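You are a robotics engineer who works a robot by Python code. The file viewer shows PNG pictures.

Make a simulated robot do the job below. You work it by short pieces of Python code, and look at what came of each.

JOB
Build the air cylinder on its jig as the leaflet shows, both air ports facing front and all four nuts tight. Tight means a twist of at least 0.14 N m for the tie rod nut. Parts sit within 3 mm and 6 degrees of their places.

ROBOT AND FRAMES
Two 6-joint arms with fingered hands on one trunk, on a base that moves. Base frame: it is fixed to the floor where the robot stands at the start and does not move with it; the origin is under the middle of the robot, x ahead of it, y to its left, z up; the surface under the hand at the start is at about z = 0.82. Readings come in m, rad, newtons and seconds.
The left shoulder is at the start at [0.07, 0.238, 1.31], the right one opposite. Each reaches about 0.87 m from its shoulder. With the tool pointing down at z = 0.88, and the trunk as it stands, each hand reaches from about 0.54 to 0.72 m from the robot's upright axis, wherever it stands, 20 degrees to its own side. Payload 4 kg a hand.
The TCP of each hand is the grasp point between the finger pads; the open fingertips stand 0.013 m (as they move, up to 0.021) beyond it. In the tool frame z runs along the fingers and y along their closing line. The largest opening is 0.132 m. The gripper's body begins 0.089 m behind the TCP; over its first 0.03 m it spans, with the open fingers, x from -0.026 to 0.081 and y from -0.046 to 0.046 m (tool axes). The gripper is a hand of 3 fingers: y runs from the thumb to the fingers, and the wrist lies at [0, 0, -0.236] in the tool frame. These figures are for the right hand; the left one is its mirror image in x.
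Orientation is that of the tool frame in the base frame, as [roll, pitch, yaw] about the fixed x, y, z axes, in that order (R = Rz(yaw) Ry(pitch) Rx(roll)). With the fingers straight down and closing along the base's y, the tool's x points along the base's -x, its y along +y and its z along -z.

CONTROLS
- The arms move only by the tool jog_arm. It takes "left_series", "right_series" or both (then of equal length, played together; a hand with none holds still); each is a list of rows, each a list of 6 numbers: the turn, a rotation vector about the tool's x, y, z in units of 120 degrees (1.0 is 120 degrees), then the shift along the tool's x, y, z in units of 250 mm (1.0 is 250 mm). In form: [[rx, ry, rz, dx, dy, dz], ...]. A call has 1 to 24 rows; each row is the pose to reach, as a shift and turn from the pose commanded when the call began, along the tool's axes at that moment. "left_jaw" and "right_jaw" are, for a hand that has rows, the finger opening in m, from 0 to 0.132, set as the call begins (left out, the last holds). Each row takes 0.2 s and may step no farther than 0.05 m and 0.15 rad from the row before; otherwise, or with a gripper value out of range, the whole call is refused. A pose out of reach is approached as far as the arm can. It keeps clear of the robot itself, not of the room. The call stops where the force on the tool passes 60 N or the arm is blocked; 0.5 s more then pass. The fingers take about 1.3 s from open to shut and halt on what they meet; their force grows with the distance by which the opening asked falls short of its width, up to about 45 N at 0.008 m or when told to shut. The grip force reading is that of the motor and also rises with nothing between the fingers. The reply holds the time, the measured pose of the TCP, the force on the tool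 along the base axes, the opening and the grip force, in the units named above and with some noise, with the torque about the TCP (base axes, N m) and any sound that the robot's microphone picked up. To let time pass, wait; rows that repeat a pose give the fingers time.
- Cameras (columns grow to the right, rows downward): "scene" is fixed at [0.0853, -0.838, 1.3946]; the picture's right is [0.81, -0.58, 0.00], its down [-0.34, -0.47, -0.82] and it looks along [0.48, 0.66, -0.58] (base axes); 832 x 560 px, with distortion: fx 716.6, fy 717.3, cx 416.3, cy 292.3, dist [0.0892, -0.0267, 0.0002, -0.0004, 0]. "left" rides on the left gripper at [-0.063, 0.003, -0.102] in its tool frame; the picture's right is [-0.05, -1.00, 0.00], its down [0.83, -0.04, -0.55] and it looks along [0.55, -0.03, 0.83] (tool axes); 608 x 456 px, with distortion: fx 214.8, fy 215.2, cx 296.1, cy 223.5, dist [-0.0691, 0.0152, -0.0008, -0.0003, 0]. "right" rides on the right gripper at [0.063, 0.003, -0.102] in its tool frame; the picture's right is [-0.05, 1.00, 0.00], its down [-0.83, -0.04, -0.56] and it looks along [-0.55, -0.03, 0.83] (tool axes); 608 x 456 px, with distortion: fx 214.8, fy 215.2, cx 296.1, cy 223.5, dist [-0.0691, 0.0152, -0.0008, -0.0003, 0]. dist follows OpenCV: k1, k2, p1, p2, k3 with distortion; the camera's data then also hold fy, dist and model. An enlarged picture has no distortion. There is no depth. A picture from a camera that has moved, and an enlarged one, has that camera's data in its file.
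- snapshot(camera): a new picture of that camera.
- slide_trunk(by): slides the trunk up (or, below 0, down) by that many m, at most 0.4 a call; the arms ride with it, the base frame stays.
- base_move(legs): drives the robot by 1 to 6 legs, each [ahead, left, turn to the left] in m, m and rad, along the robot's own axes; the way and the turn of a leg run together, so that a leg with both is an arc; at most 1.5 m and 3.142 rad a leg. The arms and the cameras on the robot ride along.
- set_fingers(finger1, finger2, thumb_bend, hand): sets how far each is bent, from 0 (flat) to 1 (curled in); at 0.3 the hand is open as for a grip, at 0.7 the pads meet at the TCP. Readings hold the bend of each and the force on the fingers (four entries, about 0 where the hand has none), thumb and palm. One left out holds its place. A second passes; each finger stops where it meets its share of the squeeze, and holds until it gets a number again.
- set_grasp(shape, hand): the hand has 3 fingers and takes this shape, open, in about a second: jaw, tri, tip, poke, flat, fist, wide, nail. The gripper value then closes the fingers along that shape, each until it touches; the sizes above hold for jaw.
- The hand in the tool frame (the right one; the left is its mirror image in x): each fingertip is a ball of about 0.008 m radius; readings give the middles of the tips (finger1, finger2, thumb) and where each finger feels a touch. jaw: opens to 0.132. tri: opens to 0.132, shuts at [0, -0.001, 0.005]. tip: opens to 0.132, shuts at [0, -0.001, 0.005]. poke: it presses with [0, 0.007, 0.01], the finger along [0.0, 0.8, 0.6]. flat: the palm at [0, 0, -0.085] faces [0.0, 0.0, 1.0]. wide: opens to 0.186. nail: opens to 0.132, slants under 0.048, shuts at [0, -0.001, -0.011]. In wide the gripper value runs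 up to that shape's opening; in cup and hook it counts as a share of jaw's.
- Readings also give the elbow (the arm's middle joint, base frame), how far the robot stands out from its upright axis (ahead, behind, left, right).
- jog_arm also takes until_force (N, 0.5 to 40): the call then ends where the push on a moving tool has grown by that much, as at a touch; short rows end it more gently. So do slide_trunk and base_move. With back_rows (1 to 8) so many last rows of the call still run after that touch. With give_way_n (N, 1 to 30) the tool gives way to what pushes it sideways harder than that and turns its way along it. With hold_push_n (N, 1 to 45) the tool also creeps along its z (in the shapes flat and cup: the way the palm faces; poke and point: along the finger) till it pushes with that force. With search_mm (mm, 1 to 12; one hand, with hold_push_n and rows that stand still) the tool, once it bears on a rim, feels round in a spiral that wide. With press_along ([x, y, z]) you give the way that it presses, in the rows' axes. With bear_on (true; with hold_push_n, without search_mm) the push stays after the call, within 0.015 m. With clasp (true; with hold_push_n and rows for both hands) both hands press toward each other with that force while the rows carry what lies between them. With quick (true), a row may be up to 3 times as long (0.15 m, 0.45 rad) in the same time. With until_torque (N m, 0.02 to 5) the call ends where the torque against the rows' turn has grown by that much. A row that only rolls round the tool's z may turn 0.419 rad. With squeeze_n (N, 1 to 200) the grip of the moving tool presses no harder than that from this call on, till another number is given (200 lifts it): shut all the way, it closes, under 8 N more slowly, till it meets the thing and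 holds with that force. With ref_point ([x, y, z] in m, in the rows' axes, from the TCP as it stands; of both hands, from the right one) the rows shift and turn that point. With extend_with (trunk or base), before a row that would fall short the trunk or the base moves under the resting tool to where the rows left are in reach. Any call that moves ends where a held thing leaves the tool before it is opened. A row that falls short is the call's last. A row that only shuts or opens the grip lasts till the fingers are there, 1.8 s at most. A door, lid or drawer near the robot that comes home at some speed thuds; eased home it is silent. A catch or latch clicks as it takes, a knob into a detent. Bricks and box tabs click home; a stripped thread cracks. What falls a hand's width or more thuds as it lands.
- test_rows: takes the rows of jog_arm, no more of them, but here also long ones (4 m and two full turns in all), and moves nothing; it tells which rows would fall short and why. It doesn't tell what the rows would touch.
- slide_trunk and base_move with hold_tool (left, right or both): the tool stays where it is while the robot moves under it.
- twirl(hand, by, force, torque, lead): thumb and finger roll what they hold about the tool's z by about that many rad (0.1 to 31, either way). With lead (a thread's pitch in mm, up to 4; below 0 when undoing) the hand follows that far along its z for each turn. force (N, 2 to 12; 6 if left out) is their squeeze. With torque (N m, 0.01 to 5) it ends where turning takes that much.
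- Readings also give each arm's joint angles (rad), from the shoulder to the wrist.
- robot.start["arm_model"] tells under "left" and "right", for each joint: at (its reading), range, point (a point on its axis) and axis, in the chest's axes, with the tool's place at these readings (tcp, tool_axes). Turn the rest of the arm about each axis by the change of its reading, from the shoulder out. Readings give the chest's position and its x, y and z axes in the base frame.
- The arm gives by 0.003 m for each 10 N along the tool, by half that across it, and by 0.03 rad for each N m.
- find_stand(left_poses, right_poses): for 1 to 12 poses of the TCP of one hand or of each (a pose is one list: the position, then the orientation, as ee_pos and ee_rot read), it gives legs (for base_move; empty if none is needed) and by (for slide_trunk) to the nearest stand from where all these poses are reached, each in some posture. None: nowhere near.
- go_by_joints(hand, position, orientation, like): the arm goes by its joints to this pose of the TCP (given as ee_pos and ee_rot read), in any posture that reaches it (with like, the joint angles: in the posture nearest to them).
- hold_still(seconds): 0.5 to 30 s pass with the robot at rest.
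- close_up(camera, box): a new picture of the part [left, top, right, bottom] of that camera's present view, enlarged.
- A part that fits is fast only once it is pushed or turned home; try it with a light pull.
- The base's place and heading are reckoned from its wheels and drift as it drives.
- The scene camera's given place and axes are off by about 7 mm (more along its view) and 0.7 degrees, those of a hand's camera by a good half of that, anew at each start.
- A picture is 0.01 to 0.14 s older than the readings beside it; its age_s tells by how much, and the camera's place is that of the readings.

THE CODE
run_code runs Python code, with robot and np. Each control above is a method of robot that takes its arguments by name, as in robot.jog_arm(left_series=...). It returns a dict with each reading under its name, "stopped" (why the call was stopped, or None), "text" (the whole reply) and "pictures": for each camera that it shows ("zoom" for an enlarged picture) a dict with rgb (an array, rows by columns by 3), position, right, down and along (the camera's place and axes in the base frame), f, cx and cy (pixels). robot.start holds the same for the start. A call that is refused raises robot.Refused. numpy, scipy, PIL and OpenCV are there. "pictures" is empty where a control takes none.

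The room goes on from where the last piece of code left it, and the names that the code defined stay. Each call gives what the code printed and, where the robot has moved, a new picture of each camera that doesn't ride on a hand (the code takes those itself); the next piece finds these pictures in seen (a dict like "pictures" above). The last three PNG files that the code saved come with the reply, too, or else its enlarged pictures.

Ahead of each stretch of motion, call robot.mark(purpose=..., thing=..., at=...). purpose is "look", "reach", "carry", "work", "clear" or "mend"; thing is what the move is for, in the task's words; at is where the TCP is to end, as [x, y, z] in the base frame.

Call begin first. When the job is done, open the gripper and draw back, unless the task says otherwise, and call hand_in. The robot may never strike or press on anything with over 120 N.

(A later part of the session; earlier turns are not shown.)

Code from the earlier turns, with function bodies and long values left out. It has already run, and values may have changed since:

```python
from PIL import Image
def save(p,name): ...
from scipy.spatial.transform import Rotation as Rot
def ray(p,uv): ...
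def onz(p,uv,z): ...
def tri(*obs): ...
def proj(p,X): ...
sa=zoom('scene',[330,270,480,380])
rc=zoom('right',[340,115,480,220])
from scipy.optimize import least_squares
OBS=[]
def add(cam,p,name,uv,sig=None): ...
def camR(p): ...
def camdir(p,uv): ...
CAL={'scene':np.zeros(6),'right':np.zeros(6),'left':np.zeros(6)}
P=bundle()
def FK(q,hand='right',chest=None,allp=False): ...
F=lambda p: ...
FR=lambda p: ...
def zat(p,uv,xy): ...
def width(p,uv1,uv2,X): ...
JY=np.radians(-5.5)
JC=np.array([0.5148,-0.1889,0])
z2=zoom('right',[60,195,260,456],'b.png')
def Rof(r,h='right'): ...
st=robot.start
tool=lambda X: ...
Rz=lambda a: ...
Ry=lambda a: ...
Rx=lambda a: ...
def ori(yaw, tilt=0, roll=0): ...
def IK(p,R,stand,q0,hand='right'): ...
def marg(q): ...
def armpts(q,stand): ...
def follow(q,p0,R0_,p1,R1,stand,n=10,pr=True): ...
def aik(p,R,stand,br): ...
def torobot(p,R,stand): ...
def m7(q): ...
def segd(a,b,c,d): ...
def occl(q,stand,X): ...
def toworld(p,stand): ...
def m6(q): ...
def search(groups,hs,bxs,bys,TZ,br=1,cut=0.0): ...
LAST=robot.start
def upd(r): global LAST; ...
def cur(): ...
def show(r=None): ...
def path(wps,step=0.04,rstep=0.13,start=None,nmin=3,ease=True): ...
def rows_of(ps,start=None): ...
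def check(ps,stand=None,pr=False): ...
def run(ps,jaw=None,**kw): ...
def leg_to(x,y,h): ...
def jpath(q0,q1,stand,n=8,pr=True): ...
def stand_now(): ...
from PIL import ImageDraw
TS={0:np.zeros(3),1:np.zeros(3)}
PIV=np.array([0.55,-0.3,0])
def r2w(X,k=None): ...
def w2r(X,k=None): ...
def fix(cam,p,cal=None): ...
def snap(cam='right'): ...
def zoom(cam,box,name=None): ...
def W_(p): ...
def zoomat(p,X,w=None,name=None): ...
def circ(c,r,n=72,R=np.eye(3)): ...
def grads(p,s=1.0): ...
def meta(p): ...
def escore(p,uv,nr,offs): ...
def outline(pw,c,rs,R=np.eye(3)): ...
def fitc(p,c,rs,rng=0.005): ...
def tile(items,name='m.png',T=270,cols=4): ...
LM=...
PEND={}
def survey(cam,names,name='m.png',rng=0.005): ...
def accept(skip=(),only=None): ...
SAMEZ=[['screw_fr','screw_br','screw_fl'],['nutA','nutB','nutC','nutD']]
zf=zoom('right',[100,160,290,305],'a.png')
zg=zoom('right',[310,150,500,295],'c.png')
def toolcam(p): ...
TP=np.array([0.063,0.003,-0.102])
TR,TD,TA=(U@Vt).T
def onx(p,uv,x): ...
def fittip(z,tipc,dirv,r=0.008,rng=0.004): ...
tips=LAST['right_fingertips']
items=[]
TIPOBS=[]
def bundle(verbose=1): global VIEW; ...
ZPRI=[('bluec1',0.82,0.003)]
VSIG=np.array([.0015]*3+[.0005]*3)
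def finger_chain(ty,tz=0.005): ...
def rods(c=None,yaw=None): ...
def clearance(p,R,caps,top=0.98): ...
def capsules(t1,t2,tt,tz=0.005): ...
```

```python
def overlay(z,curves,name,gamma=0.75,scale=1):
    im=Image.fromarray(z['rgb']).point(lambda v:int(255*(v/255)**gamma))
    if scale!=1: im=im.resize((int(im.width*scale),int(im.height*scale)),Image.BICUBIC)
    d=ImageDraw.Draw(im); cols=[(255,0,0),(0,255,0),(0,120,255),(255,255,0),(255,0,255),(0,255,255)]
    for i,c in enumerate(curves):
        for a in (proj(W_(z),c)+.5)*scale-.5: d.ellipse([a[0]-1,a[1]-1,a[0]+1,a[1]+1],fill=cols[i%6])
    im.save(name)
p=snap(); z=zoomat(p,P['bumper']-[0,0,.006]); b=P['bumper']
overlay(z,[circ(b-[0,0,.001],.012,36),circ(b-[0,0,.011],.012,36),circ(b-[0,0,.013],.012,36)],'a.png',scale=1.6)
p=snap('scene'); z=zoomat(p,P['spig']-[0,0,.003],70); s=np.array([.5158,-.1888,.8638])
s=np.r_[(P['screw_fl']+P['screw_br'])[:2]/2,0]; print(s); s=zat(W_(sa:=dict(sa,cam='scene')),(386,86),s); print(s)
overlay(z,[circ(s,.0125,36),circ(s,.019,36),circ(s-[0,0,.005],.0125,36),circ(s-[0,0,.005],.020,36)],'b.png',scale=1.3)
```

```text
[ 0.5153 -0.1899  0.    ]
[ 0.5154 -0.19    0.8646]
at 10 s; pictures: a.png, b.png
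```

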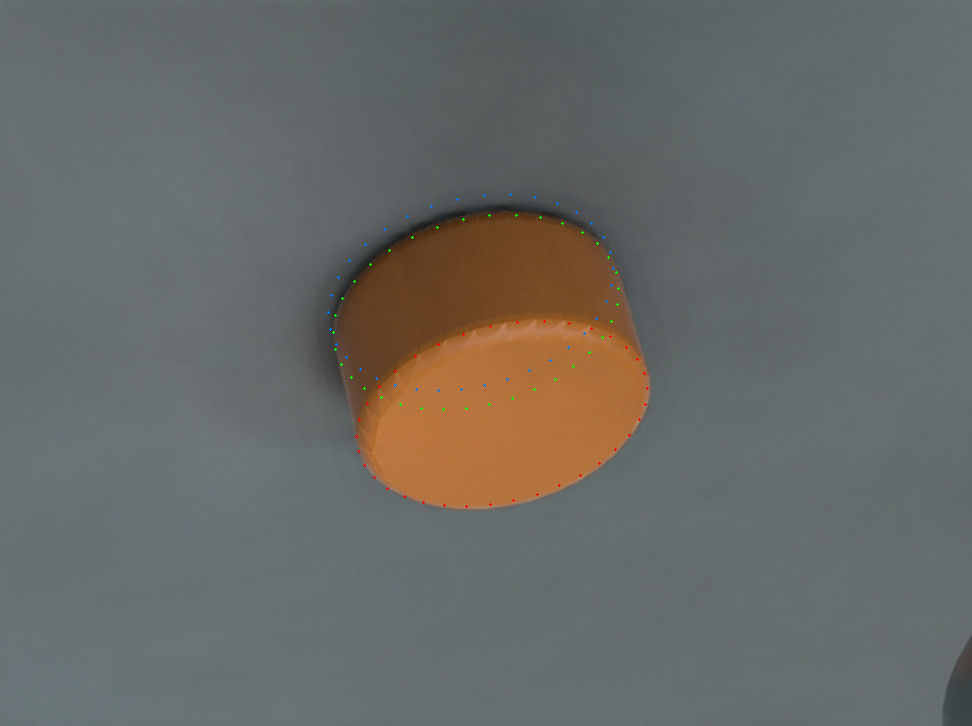

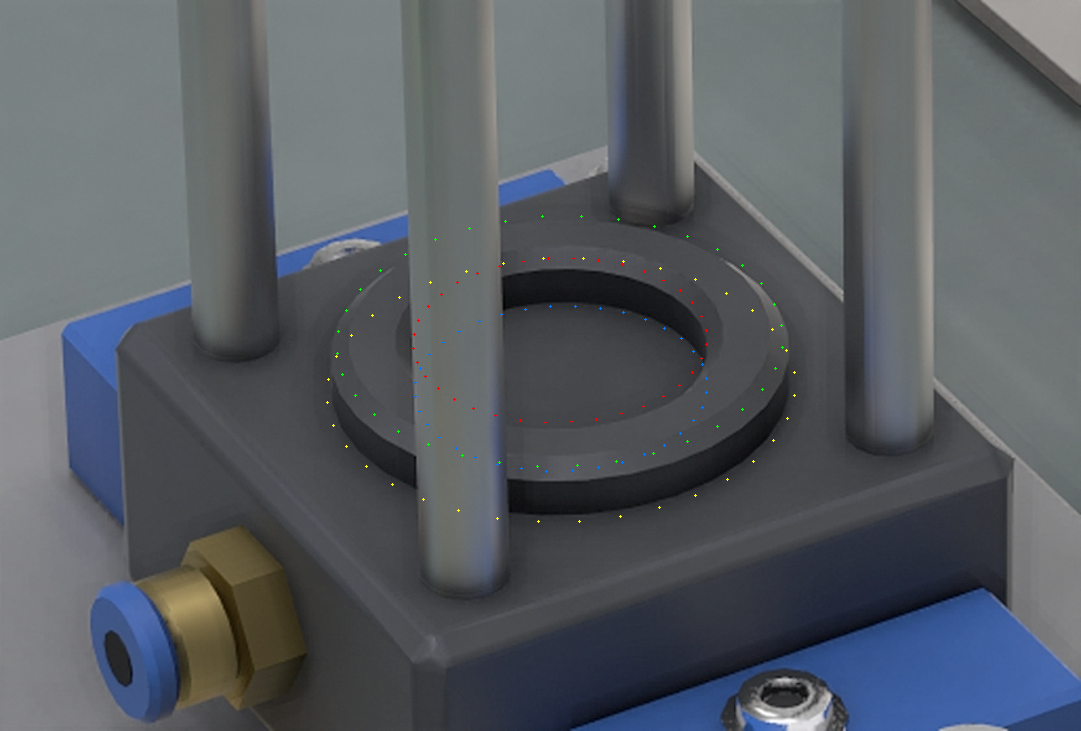

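```python
P['spig']=np.array([.5154,-.19,.8645]); JC=np.array([.5154,-.19,0])
Rb=ori(58,45,14); b=w2r(P['bumper'])
tgt=np.array([b[0],b[1],0.82+0.010+0.018])-Rb@[0.006,0,-0.003]
print(aik(tgt-[0,0,.018],Rb,stand_now(),1))
camc=np.array([[x,y,z] for x in (.05,.081) for y in (-.009,.015) for z in (-.089,-.119)])@Rb.T+tgt-[0,0,.018]; print(camc)
r=upd(robot.set_grasp(shape='nail',hand='right'))
ps=path([(tgt,Rb)],step=0.02); print(len(ps),check(ps))
r=run(ps,jaw=0.031); show(); print(tgt)
R4=survey('right',['bumper','nutC'],'b.png',0.004); save(R4,'a.png'); zf=zoom('right',[200,120,400,270],'c.png')
```

```text
[ 0.139   0.612   0.      0.7567 -1.4822  0.8761  0.1676]
[[ 0.6918 -0.5638  0.8591]
 [ 0.6806 -0.5818  0.8803]
 [ 0.6742 -0.548   0.8632]
 [ 0.663  -0.566   0.8844]
 [ 0.6742 -0.5779  0.8378]
 [ 0.6629 -0.5958  0.859 ]
 [ 0.6566 -0.562   0.8419]
 [ 0.6454 -0.58    0.8631]]
5 [0.95, 0.88, 0.75, 0.64, 0.58]
stopped: None | t 12.8 pos [0.749, -0.48, 0.8493] rot [ 166.6   43.5 -141.4] F [0.9, 0.2, 0.2] T [0.0, 0.0, 0.01] open 0.0456 grip 0.0
  tips [[0.0116, 0.0255, -0.0109], [-0.0116, 0.025, -0.0111], [0.0009, -0.0331, -0.0086]] bend [0.64, 0.64, 0.42] ff [0.0, 0.1, 0.1, 0.0, 0.0, 0.0] q [0.056, 0.654, 0.0, 0.911, -1.48, 0.857, 0.271] chest z 1.4301
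[ 0.747  -0.4818  0.85  ]
at 13 s; pictures: scene, b.png, a.png, c.png
```

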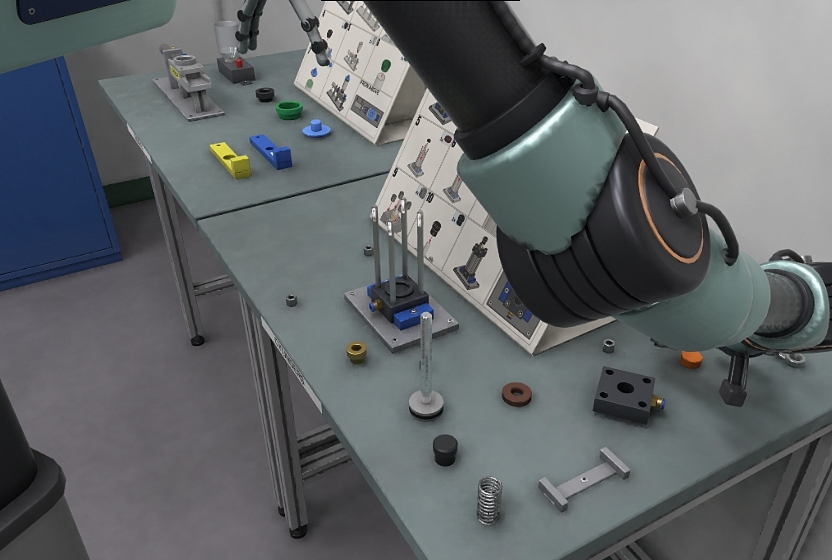

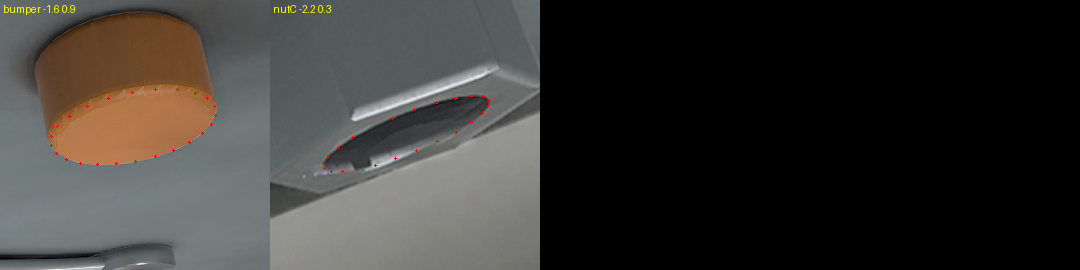

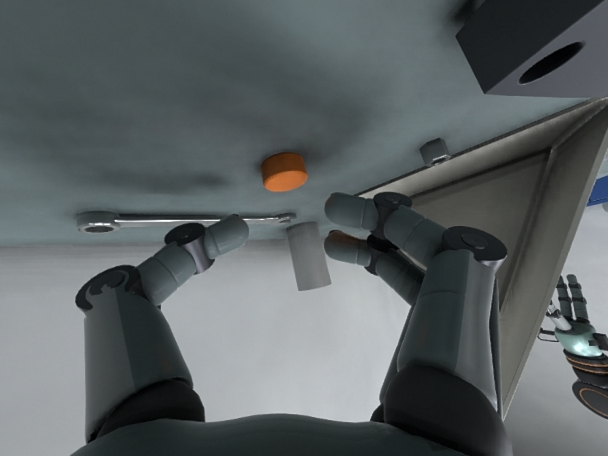

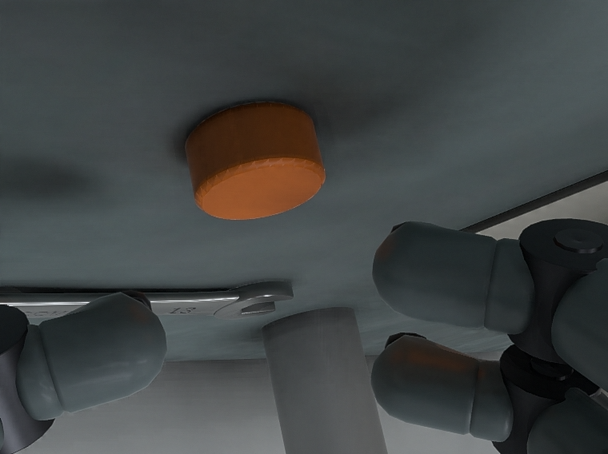

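```python
r=robot.snapshot(camera='right'); print([k for k in r if k!='pictures']); print(r['text'][:1500])
accept(); bundle(0); print(P['bumper'],w2r(P['bumper']),VIEW[('right',)+tuple(R4['position'])])
print('thumb',onx(zf,(118,344),0.0),'f1',onx(zf,(420,268),0.012),'f2',onx(zf,(412,378),-0.012),'DIP',onx(zf,(578,240),0.023))
```

```text
['stopped', 'text', 'taken']
taken
Traceback (most recent call last):
  File "code43", line 3, in <module>
    accept(); bundle(0); print(P['bumper'],w2r(P['bumper']),VIEW[('right',)+tuple(R4['position'])])
                                                            ~~~~^^^^^^^^^^^^^^^^^^^^^^^^^^^^^^^^^^
KeyError: ('right', np.float64(0.6732), np.float64(-0.5688), np.float64(0.8784))
at 13 s; pictures: none, as the robot has not moved
```

```python
print(R4['position'],zf['position'],[o[1]['position'] for o in OBS[-2:]]); print(P['bumper'],w2r(P['bumper']))
r=upd(robot.hold_still(seconds=0.5)); show()
R4=survey('right',['bumper','nutC'],'b.png',0.004); zf=zoom('right',[200,120,400,270],'c.png'); print(R4['position'],zf['position'])
print('thumb',proj(toolcam(zf),LAST['right_fingertips']))
```

```text
[ 0.6732 -0.5688  0.8784] [ 0.6733 -0.5688  0.8784] [array([ 0.6733, -0.5688,  0.8784]), array([ 0.6733, -0.5688,  0.8784])]
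[ 0.7439 -0.4809  0.8322] [ 0.7433 -0.4865  0.8322]
stopped: None | t 13.5 pos [0.7491, -0.4799, 0.8493] rot [ 166.6   43.5 -141.4] F [0.3, 0.4, -0.3] T [0.04, 0.01, 0.01] open 0.0317 grip 0.1
  tips [[0.0121, 0.0224, -0.0114], [-0.012, 0.0224, -0.0102], [-0.0002, -0.0248, -0.0114]] bend [0.66, 0.66, 0.5] ff [0.0, 0.0, 0.1, 0.0, 0.0, 0.0] q [0.054, 0.654, 0.0, 0.911, -1.48, 0.857, 0.271] chest z 1.4301
[ 0.6732 -0.5687  0.8784] [ 0.6732 -0.5687  0.8784]
thumb [[414.1943 267.2073]
 [406.0336 377.634 ]
 [138.7996 339.9371]]
at 13 s; pictures: scene, b.png, c.png
```

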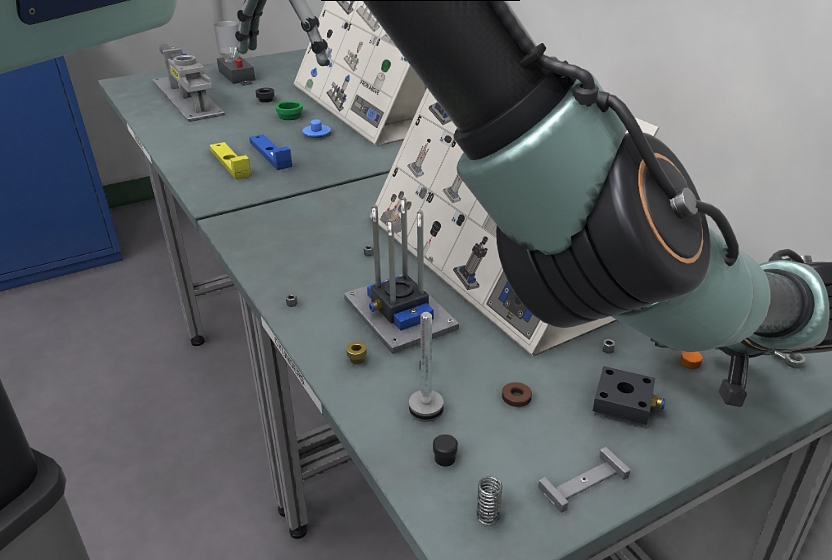

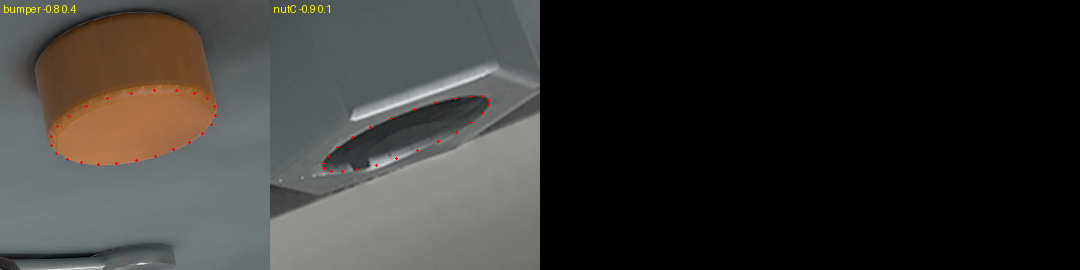

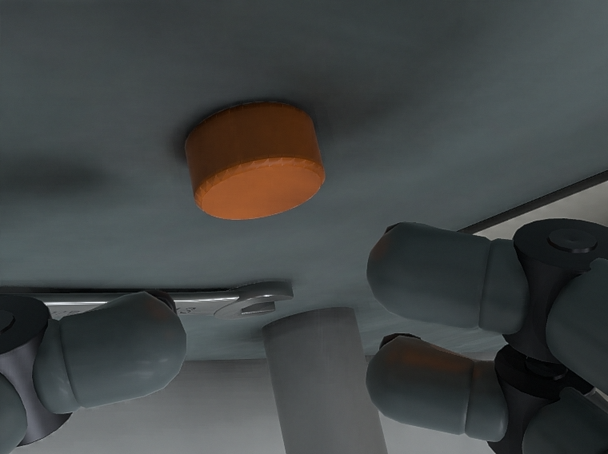

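```python
print('DIP',onx(zf,(572,240),0.023),'thumb DIP',onx(zf,(-3,322),0.011),'PIP',onx(R4,(473,240),0.0245),onx(R4,(112,282),0.0125))
_fc=finger_chain
def finger_chain(ty,tz=0.005):
    if tz<-0.008:
        B=np.array([0.034,-0.089]); T=np.array([ty,tz]); Dp=T+[0.0195,-0.009]; L1,L2=0.047,0.034
        s=least_squares(lambda x:[np.linalg.norm(x-B)-L1,np.linalg.norm(x-Dp)-L2],[0.06,-0.05]); return B,s.x,Dp,T
    return _fc(ty,tz)
print(finger_chain(0.0224,-0.011))
caps=capsules(0.0187,0.074,0.0195,-0.011)
for th in (45,47,49):
  for ro in (10,14,18):
    R=ori(84.5,th,ro); print(th,ro,clearance(np.r_[JC[:2],0.874]-R@[0.006,0,-0.011],R,caps))
z=zoom('scene',[640,320,780,420],'a.png')
pc,Rc=cur(); print('cam corner px',proj(W_(z),r2w(pc+Rc@[0.081,0.003,-0.089])),proj(W_(z),r2w(pc+Rc@[0.063,0.003,-0.102])), r2w(pc+Rc@[0.081,0.003,-0.089]))
```

```text
DIP [ 0.023   0.0407 -0.0247] thumb DIP [ 0.011  -0.0427 -0.0207] PIP [ 0.0245  0.0544 -0.054 ] [ 0.0125 -0.0594 -0.0549]
(array([ 0.034, -0.089]), array([ 0.0592, -0.0493]), array([ 0.0419, -0.02  ]), array([ 0.0224, -0.011 ]))
45 10 [17.2 10.5  5.8  3.7 21.8 30.8 19.1 10.5  6.5  0.9]
45 14 [15.7 11.7  7.   1.3 21.1 28.5 20.5  9.3  6.7 -0.6]
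45 18 [14.  12.8  8.1 -1.2 20.5 26.1 21.7  8.   5.3 -2. ]
47 10 [18.  10.4  5.8  5.  21.2 30.8 20.  10.4  6.6  3.6]
47 14 [16.5 11.5  7.   2.5 20.4 28.5 21.3  9.2  6.6  2.3]
47 18 [14.9 12.5  8.1  0.  19.5 26.  22.5  8.   5.3  0.6]
49 10 [18.7 10.2  5.8  6.2 20.7 30.9 20.9 10.3  6.6  6.3]
49 14 [17.3 11.3  6.9  3.7 19.7 28.5 22.1  9.1  6.6  4.9]
49 18 [15.7 12.2  8.   1.2 18.6 26.  23.1  8.   5.3  3.4]
cam corner px [[455.6223 469.3991]] [[497.3543 371.7268]] [ 0.6682 -0.5626  0.8567]
at 13 s; pictures: a.png
```

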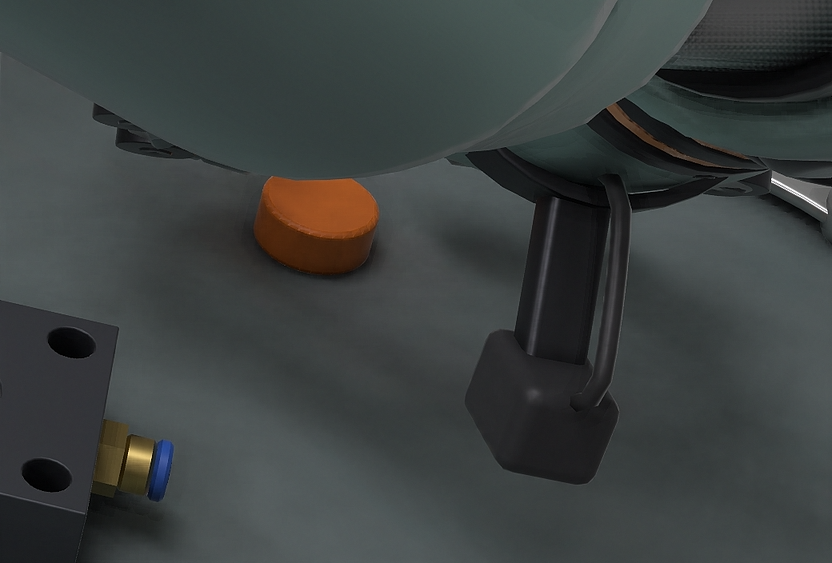

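```python
def nearest_on_ray(z,uv,X):
    o,d=ray(W_(z),uv); return o+d*np.dot(np.array(X)-o,d)
_,z,c=PEND['bumper']; bw=nearest_on_ray(z,c,P['bumper']); b=w2r(bw); print(bw,b)
CP=np.array([0.006,-0.0008,-0.011]); Rb=ori(58,48,17)
t1=np.array([b[0],b[1],0.837])-Rb@CP
pc,Rc=cur(); print('now C',pc+Rc@CP)
r=run(path([(t1,Rb)],step=0.008,rstep=0.04)); show(); pc,Rc=cur(); print('C',pc+Rc@CP)
survey('right',['bumper'],'b.png',0.004); zf=zoom('right',[200,120,400,270],'c.png')
_,z,c=PEND['bumper']; print(w2r(nearest_on_ray(z,c,P['bumper'])))
```

```text
[ 0.7446 -0.4815  0.8323] [ 0.744  -0.4871  0.8323]
now C [ 0.7421 -0.4897  0.8528]
stopped: None | t 14.5 pos [0.7514, -0.4767, 0.835] rot [ 161.6   45.1 -146.8] F [-0.1, -0.4, -0.1] T [-0.01, 0.0, -0.02] open 0.0314 grip 0.1
  tips [[0.0121, 0.0224, -0.0114], [-0.012, 0.0224, -0.0102], [-0.0002, -0.0248, -0.0114]] bend [0.66, 0.66, 0.5] ff [0.0, 0.1, 0.0, 0.0, 0.0, 0.0] q [0.131, 0.616, 0.0, 0.744, -1.389, 0.888, 0.15] chest z 1.4301
C [ 0.7441 -0.4865  0.8379]
[ 0.7432 -0.4863  0.8327]
at 15 s; pictures: scene, b.png, c.png
```

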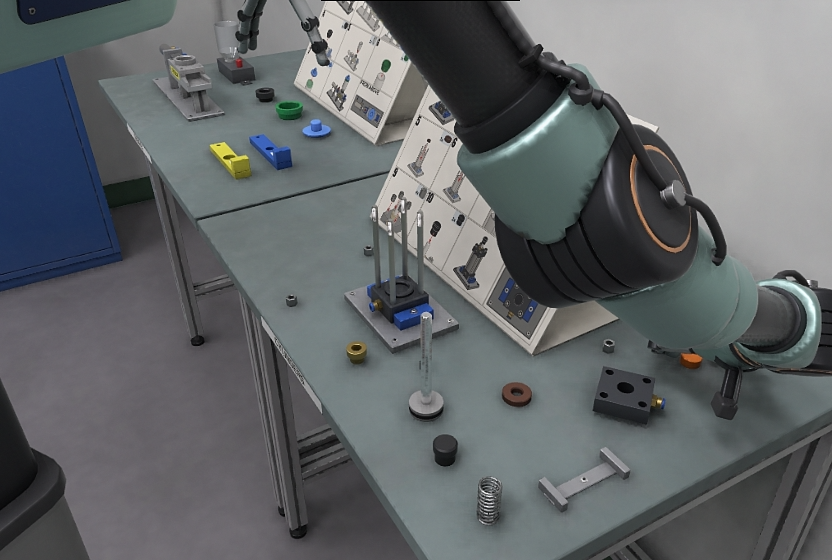

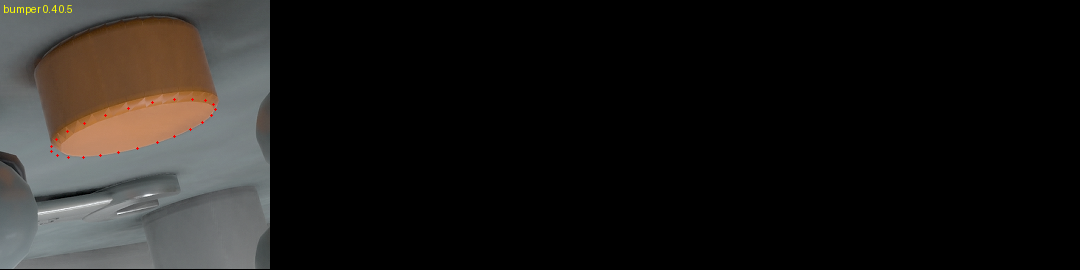

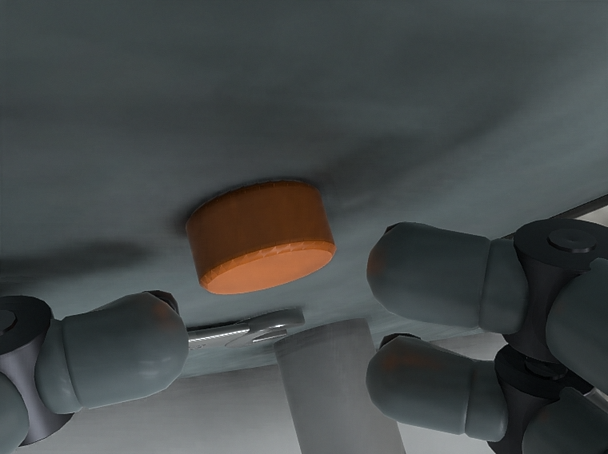

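```python
def line(d,n,start=None):
    p,R=start or cur(); return [(p+np.array(d,float)*(i+1)/n,R) for i in range(n)]
r=run(line([-0.0003,0,-0.0115],8),until_force=2.0); show(); pc,Rc=cur(); print('C',pc+Rc@CP,[pc+Rc@t for t in np.array(LAST['right_fingertips'])]); print(r['text'][:300])
zf=zoom('right',[200,120,400,270],'c.png')
```

```text
stopped: stopped in row 6 (right hand): the force on the tool changed by as much as was asked; the commanded pose now lies on the row's line, as far along as the tool got | t 16.3 pos [0.7507, -0.4792, 0.8289] rot [ 161.7   45.1 -146.7] F [0.4, -0.2, -0.7] T [-0.01, 0.0, 0.03] open 0.0313 grip 0.1
  tips [[0.0121, 0.0224, -0.0114], [-0.012, 0.0224, -0.0102], [0.0002, -0.0242, -0.0126]] bend [0.66, 0.66, 0.5] ff [0.1, 0.0, 0.1, 0.0, 0.2, 0.0] q [0.162, 0.606, 0.0, 0.682, -1.384, 0.895, 0.108] chest z 1.43
C [ 0.7434 -0.489   0.8318] [array([ 0.7233, -0.4761,  0.8329]), array([ 0.738 , -0.466 ,  0.8492]), array([ 0.7628, -0.5035,  0.8318])]
clock: 16.3
left_ee_pos: [0.5933, 0.231, 1.0557]
left_ee_rot: [3.141, -0.001, -2.706]
left_force: [-1.2, 0.2, -0.1]
left_ft_torque: [0.0, -0.01, 0.03]
left_opening: 0.1319
left_grasp_force: 0.0
left_shape: jaw
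left_bend: [0.3, 0.3, 0.3]
left_finger forces: [0.0, 0.0, 0.0, 0.1, 0.0, 0.0]
left_fingert
at 16 s; pictures: scene, c.png
```

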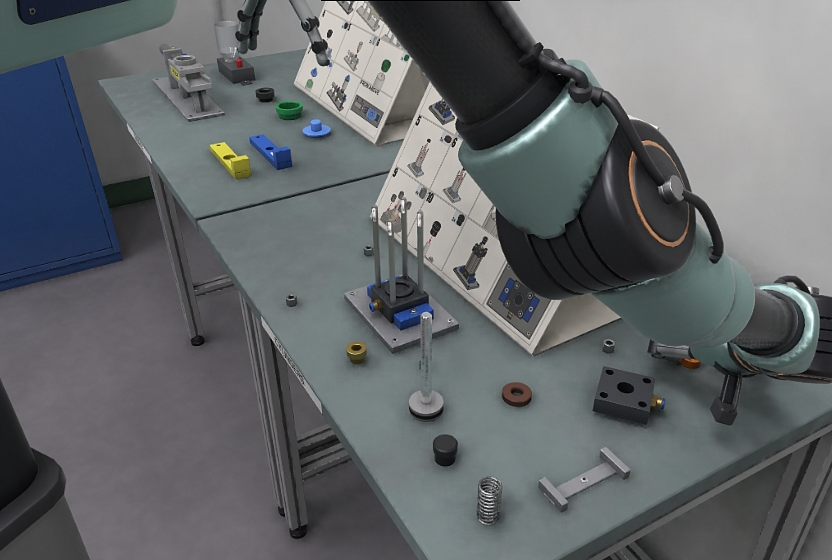

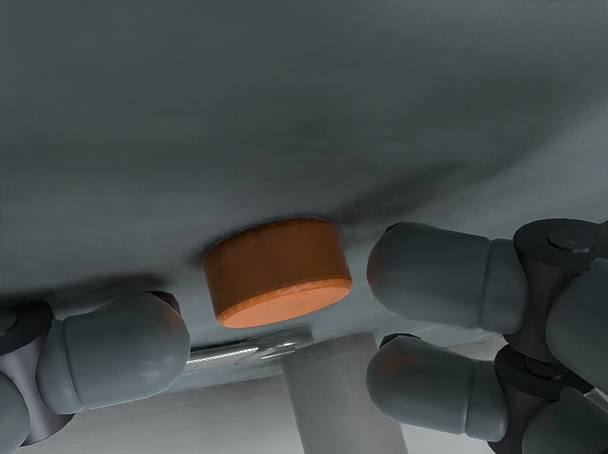

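```python
pc,Rc=cur(); C=pc+Rc@CP; d=np.array([0.7436,-0.4867,C[2]-0.0025])-C; print(d)
ps=line(d,3); r=run(ps+[ps[-1]]*3,until_force=6); show(); pc,Rc=cur(); print('C',pc+Rc@CP); print([ (k,v) for k,v in r.items() if k not in robot.start and k!='pictures'])
zf=zoom('right',[200,120,400,270],'c.png'); z=zoom('right',[215,190,316,266],'b.png')
```

```text
[ 0.0002  0.0023 -0.0025]
stopped: None | t 17.7 pos [0.7508, -0.4763, 0.8274] rot [ 162.3   45.3 -146.4] F [0.4, -2.3, 3.4] T [-0.18, -0.09, -0.03] open 0.0304 grip 0.0
  tips [[0.0121, 0.0224, -0.0114], [-0.012, 0.0224, -0.0102], [-0.0005, -0.0251, -0.0109]] bend [0.66, 0.66, 0.5] ff [0.0, 0.0, 0.0, 0.0, 3.6, 0.0] q [0.164, 0.6, 0.0, 0.684, -1.391, 0.888, 0.108] chest z 1.4301
C [ 0.7435 -0.4861  0.8303]
[('left_mean force', [0.21, 0.02, 0.07]), ('right_mean force', [0.08, -1.38, 3.6]), ('right_touch', [None, None, [0.0077, -0.0468, -0.0109]]), ("right joints allow a turn about the tool's z of", [2.793, -2.967])]
at 18 s; pictures: scene, c.png, b.png
```

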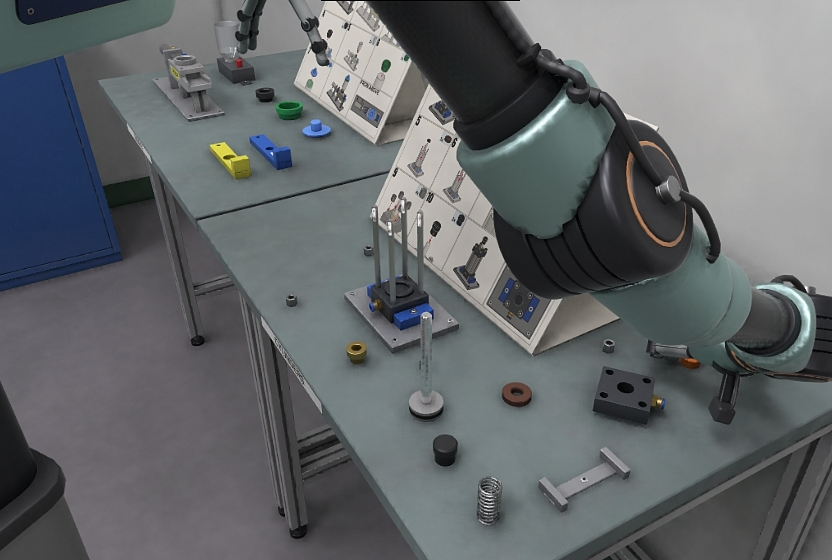

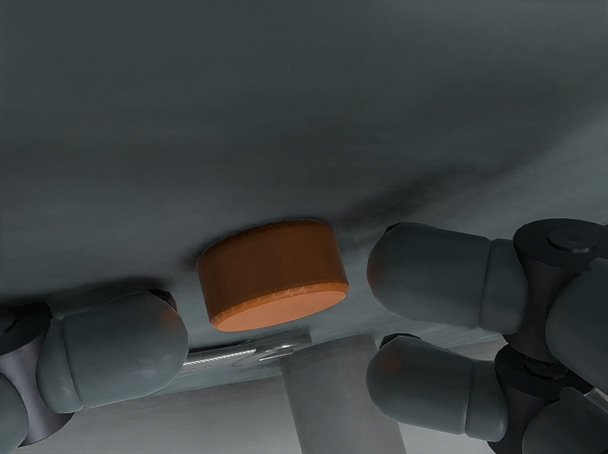

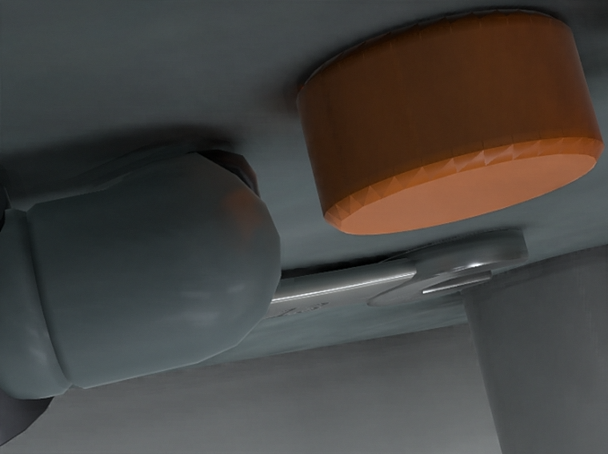

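```python
ps=line([0,0,-0.0004],1); r=run(ps*6,jaw=0.010,squeeze_n=10); show(); pc,Rc=cur(); print('C',pc+Rc@CP,r.get('right_touch'),r.get('right_mean force'))
zf=zoom('right',[200,120,400,270],'c.png')
```

```text
stopped: None | t 19.8 pos [0.7507, -0.4755, 0.8266] rot [ 161.6   45.1 -146.9] F [-0.3, 0.1, 2.7] T [-0.01, 0.06, 0.03] open 0.0138 grip 10.0
  tips [[0.0115, 0.0169, -0.0111], [-0.0117, 0.0098, -0.0133], [0.0002, -0.0161, -0.0129]] bend [0.7, 0.75, 0.55] ff [9.6, 0.0, 0.0, 0.1, 6.9, 0.0] q [0.173, 0.597, 0.0, 0.67, -1.391, 0.895, 0.105] chest z 1.4293
C [ 0.7434 -0.4853  0.8295] [[0.0118, 0.0123, -0.0087], None, [0.003, -0.0105, -0.013]] [-0.07, 0.38, 2.36]
at 20 s; pictures: scene, c.png
```

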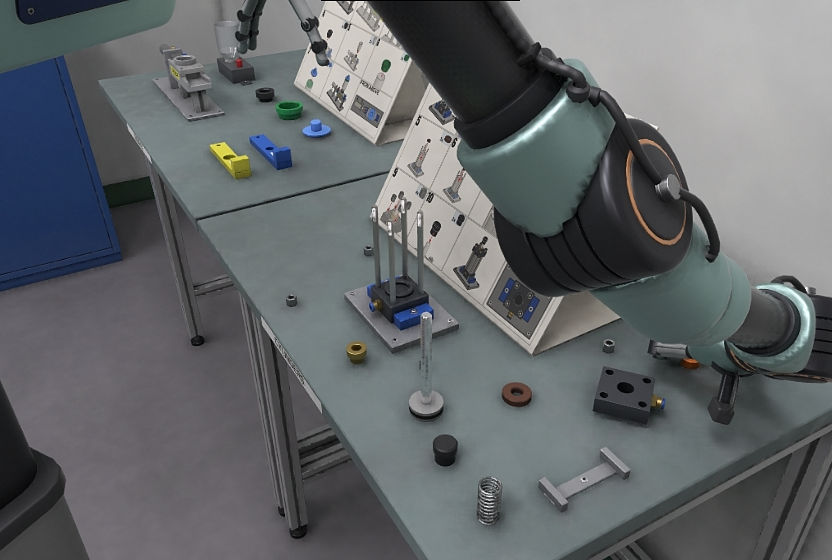

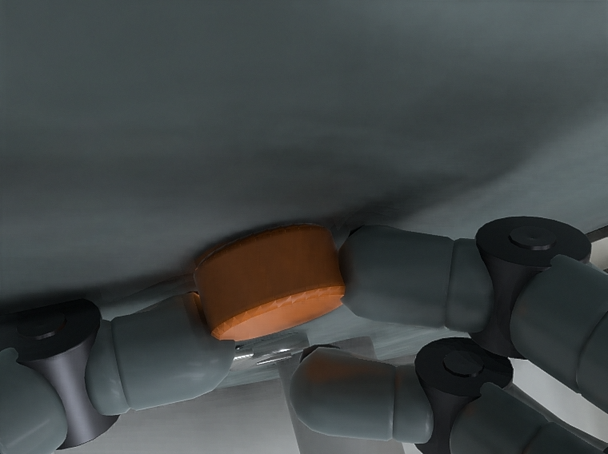

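```python
r=upd(robot.set_fingers(finger2=0.2,hand='right')); show(); print(r.get('right_touch'))
zf=zoom('right',[200,120,400,270],'c.png'); save(snap(),'a.png')
```

```text
stopped: None | t 21.0 pos [0.7505, -0.4755, 0.8267] rot [ 161.6   45.1 -146.9] F [-1.6, 0.0, 2.5] T [-0.02, 0.04, -0.01] open 0.0206 grip 8.6
  tips [[0.0115, 0.0169, -0.0111], [-0.0127, 0.0246, -0.005], [0.0002, -0.0161, -0.0129]] bend [0.7, 0.62, 0.55] ff [10.1, 0.0, 0.0, 0.1, 7.2, 0.0] q [0.171, 0.599, 0.0, 0.67, -1.391, 0.895, 0.105] chest z 1.4293
[[0.0118, 0.012, -0.0084], None, [0.0035, -0.0112, -0.0118]]
at 21 s; pictures: scene, c.png, a.png
```

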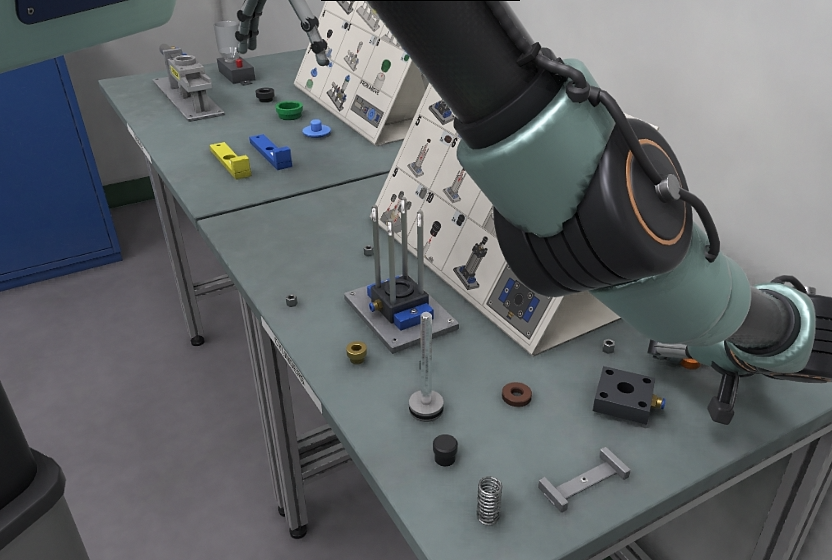

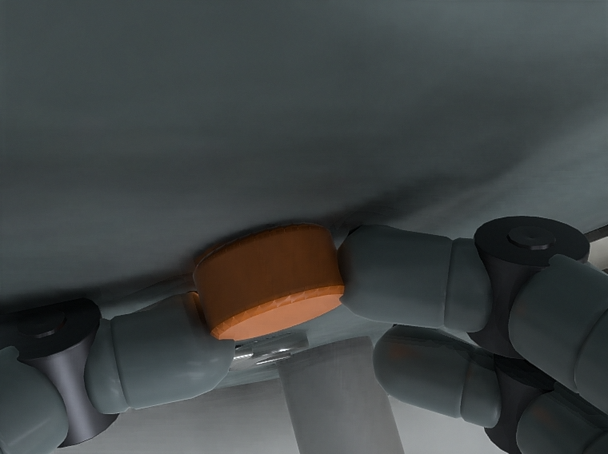

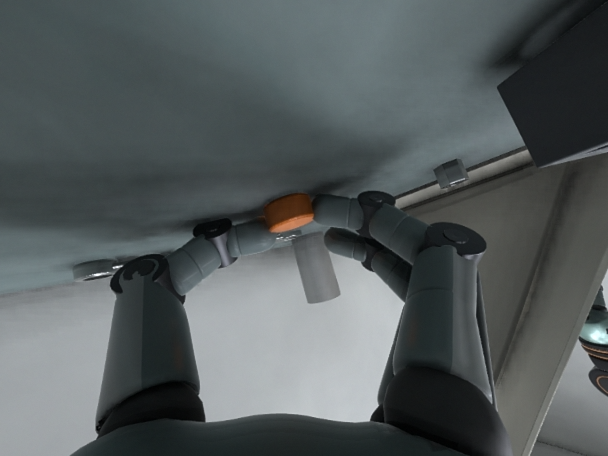

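```python
# room model for clearance checks
LA=np.array([0.600,-0.361,0.822]); LU=np.array([0.746,-0.374,1.087])-LA; LV=np.array([0.636,0.065,0.822])-LA
def d_leaf(X):
    Y=X-LA; u=np.clip(Y@LU/(LU@LU),0,1); v=np.clip(Y@LV/(LV@LV),0,1); return np.linalg.norm(Y-u[:,None]*LU-v[:,None]*LV,axis=1)-0.004
def d_cyl(X,c,r,top):
    dr=np.linalg.norm(X[:,:2]-c[:2],axis=1)-r; dz=X[:,2]-top; return np.where((dr>0)&(dz>0),np.hypot(dr,dz),np.maximum(dr,dz))
OBST={'piston':(np.array([.4355,-.360]),.007,.956),'barrel':(P['barrel'],.023,.905),'head':(P['head'],.048,.845),'spring':(P['spring'],.012,.865),'knob':(P['knob'],.013,.846),'bush':(P['bush'],.013,.842),'jig':(JC,.034,.981),'jigbase':(JC,.06,.853)}
def handpts(ty=0.04,t2=None,tz=0.005):
    S=[]
    for a,b,r in capsules(ty,t2 or ty,ty,tz):
        for s in (0,.33,.66,1): S.append(np.r_[a+(b-a)*s,r+0.001])
    for y in (-.02,0,.02):
        for z in (-.113,-.13): S.append([0,y,z,.028])
    for z in (-.16,-.19): S.append([0,0,z,.038])
    S+=[[0,0,-.236,.05],[.068,.003,-.111,.016],[.045,.003,-.113,.012]]
    return np.array(S)
def room(ps,H=None,skip=(),stand=None,held=None):
    H=handpts() if H is None else H
    if held is not None: H=np.vstack([H,held])
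    out={}
    for i,(p,R) in enumerate(ps):
        X=H[:,:3]@R.T+p; r=H[:,3]; q=aik(p,R,stand or stand_now(),1)
        if q is not None:
            a=armpts(q,stand or stand_now()); s=np.linspace(0,1,12)[:,None]; X=np.vstack([X,a[3]+(a[5]-a[3])*s]); r=np.r_[r,np.linspace(.075,.045,12)]
        X=r2w(X); d={'leaf':(d_leaf(X)-r).min(),'table':(X[:,2]-r).min()-0.82}
        for k,(c,rr,top) in OBST.items(): d[k]=(d_cyl(X,c,rr,top)-r).min()
        for k,v in d.items():
            if k not in skip and v<out.get(k,(0.06,))[0]: out[k]=(round(float(v),3),i)
    return out
robot.mark(purpose="carry",thing="orange bumper",at=[0.515,-0.19,0.872])
r=run(line([0,0,0.03],4)); show(); print(r.get('right_touch'))
zf=zoom('right',[200,120,400,270],'c.png'); save(snap(),'a.png')
```

```text
stopped: None | t 22.3 pos [0.7512, -0.4758, 0.8568] rot [ 161.7   45.1 -146.8] F [-0.3, 0.7, 0.8] T [0.0, -0.02, -0.02] open 0.0205 grip 8.0
  tips [[0.0115, 0.0169, -0.0111], [-0.0119, 0.0278, -0.0037], [0.0009, -0.0171, -0.013]] bend [0.71, 0.6, 0.55] ff [8.0, 0.0, 0.0, 0.1, 7.9, 0.0] q [0.054, 0.654, 0.0, 0.902, -1.412, 0.864, 0.278] chest z 1.4293
[[0.0092, 0.0106, -0.0122], None, [0.0036, -0.0106, -0.0129]]
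at 22 s; pictures: scene, c.png, a.png
```

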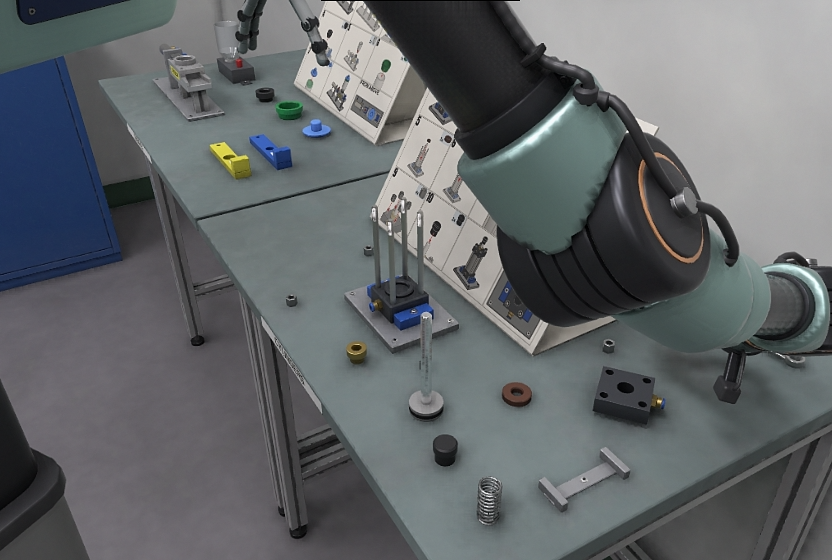

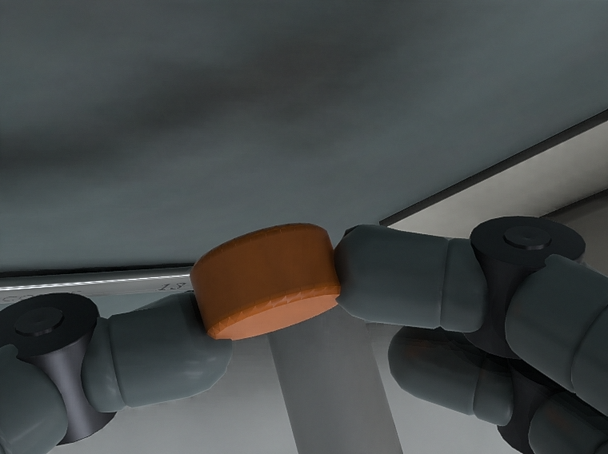

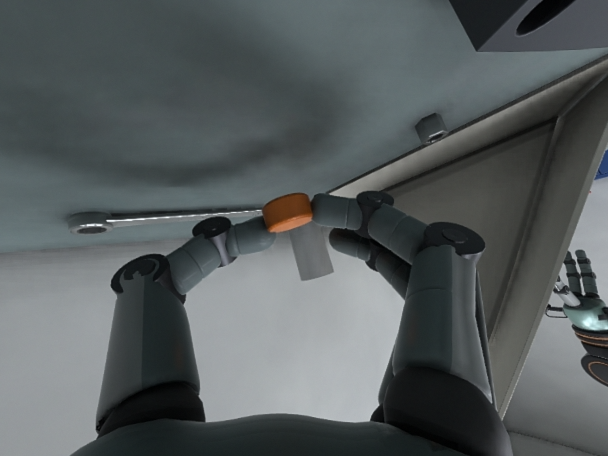

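```python
r=upd(robot.set_fingers(finger2=0.2,hand='right')); show(); print(r['text'][:200])
```

```text
stopped: None | t 23.4 pos [0.7517, -0.4759, 0.8565] rot [ 161.7   45.1 -146.9] F [0.0, 0.2, -0.3] T [0.02, -0.01, -0.01] open 0.0205 grip 7.6
  tips [[0.0115, 0.0169, -0.0111], [-0.0123, 0.0405, 0.0], [0.0009, -0.0171, -0.013]] bend [0.71, 0.51, 0.56] ff [7.9, 0.0, 0.0, 0.0, 7.7, 0.0] q [0.058, 0.654, 0.0, 0.897, -1.41, 0.866, 0.272] chest z 1.4293
clock: 23.4
left_ee_pos: [0.5933, 0.231, 1.0556]
left_ee_rot: [3.141, -0.001, -2.706]
left_force: [-0.2, 0.1, -0.4]
left_mean force: [-0.3, 0.29, 0.13]
left_ft_torque: [0.0, 0.0, 0.01]
left_opening: 0
at 23 s; pictures: scene
```

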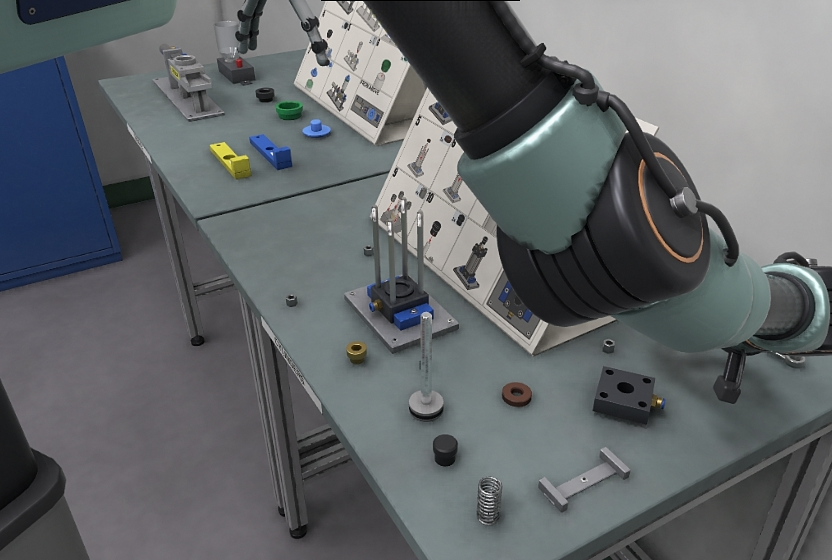

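```python
for i in range(3):
    r=upd(robot.set_fingers(finger2=0.0,hand='right')); print(r['right_bend'],r['right_fingertips'][1],r['right_finger forces'])
    if r['right_bend'][1]<0.3 or r['right_finger forces'][0]<5: break
save(snap(),'a.png'); zf=zoom('right',[230,170,350,260],'c.png')
```

```text
[0.71, 0.4, 0.57] [-0.0125, 0.0591, -0.0006] [7.9, 0.0, 0.1, 0.0, 7.8, 0.0]
[0.71, 0.35, 0.57] [-0.0122, 0.0674, -0.0006] [8.7, 0.0, 0.0, 0.0, 8.4, 0.0]
[0.7, 0.31, 0.56] [-0.0123, 0.0744, -0.0014] [8.9, 0.0, 0.0, 0.1, 8.6, 0.0]
at 27 s; pictures: scene, a.png, c.png
```

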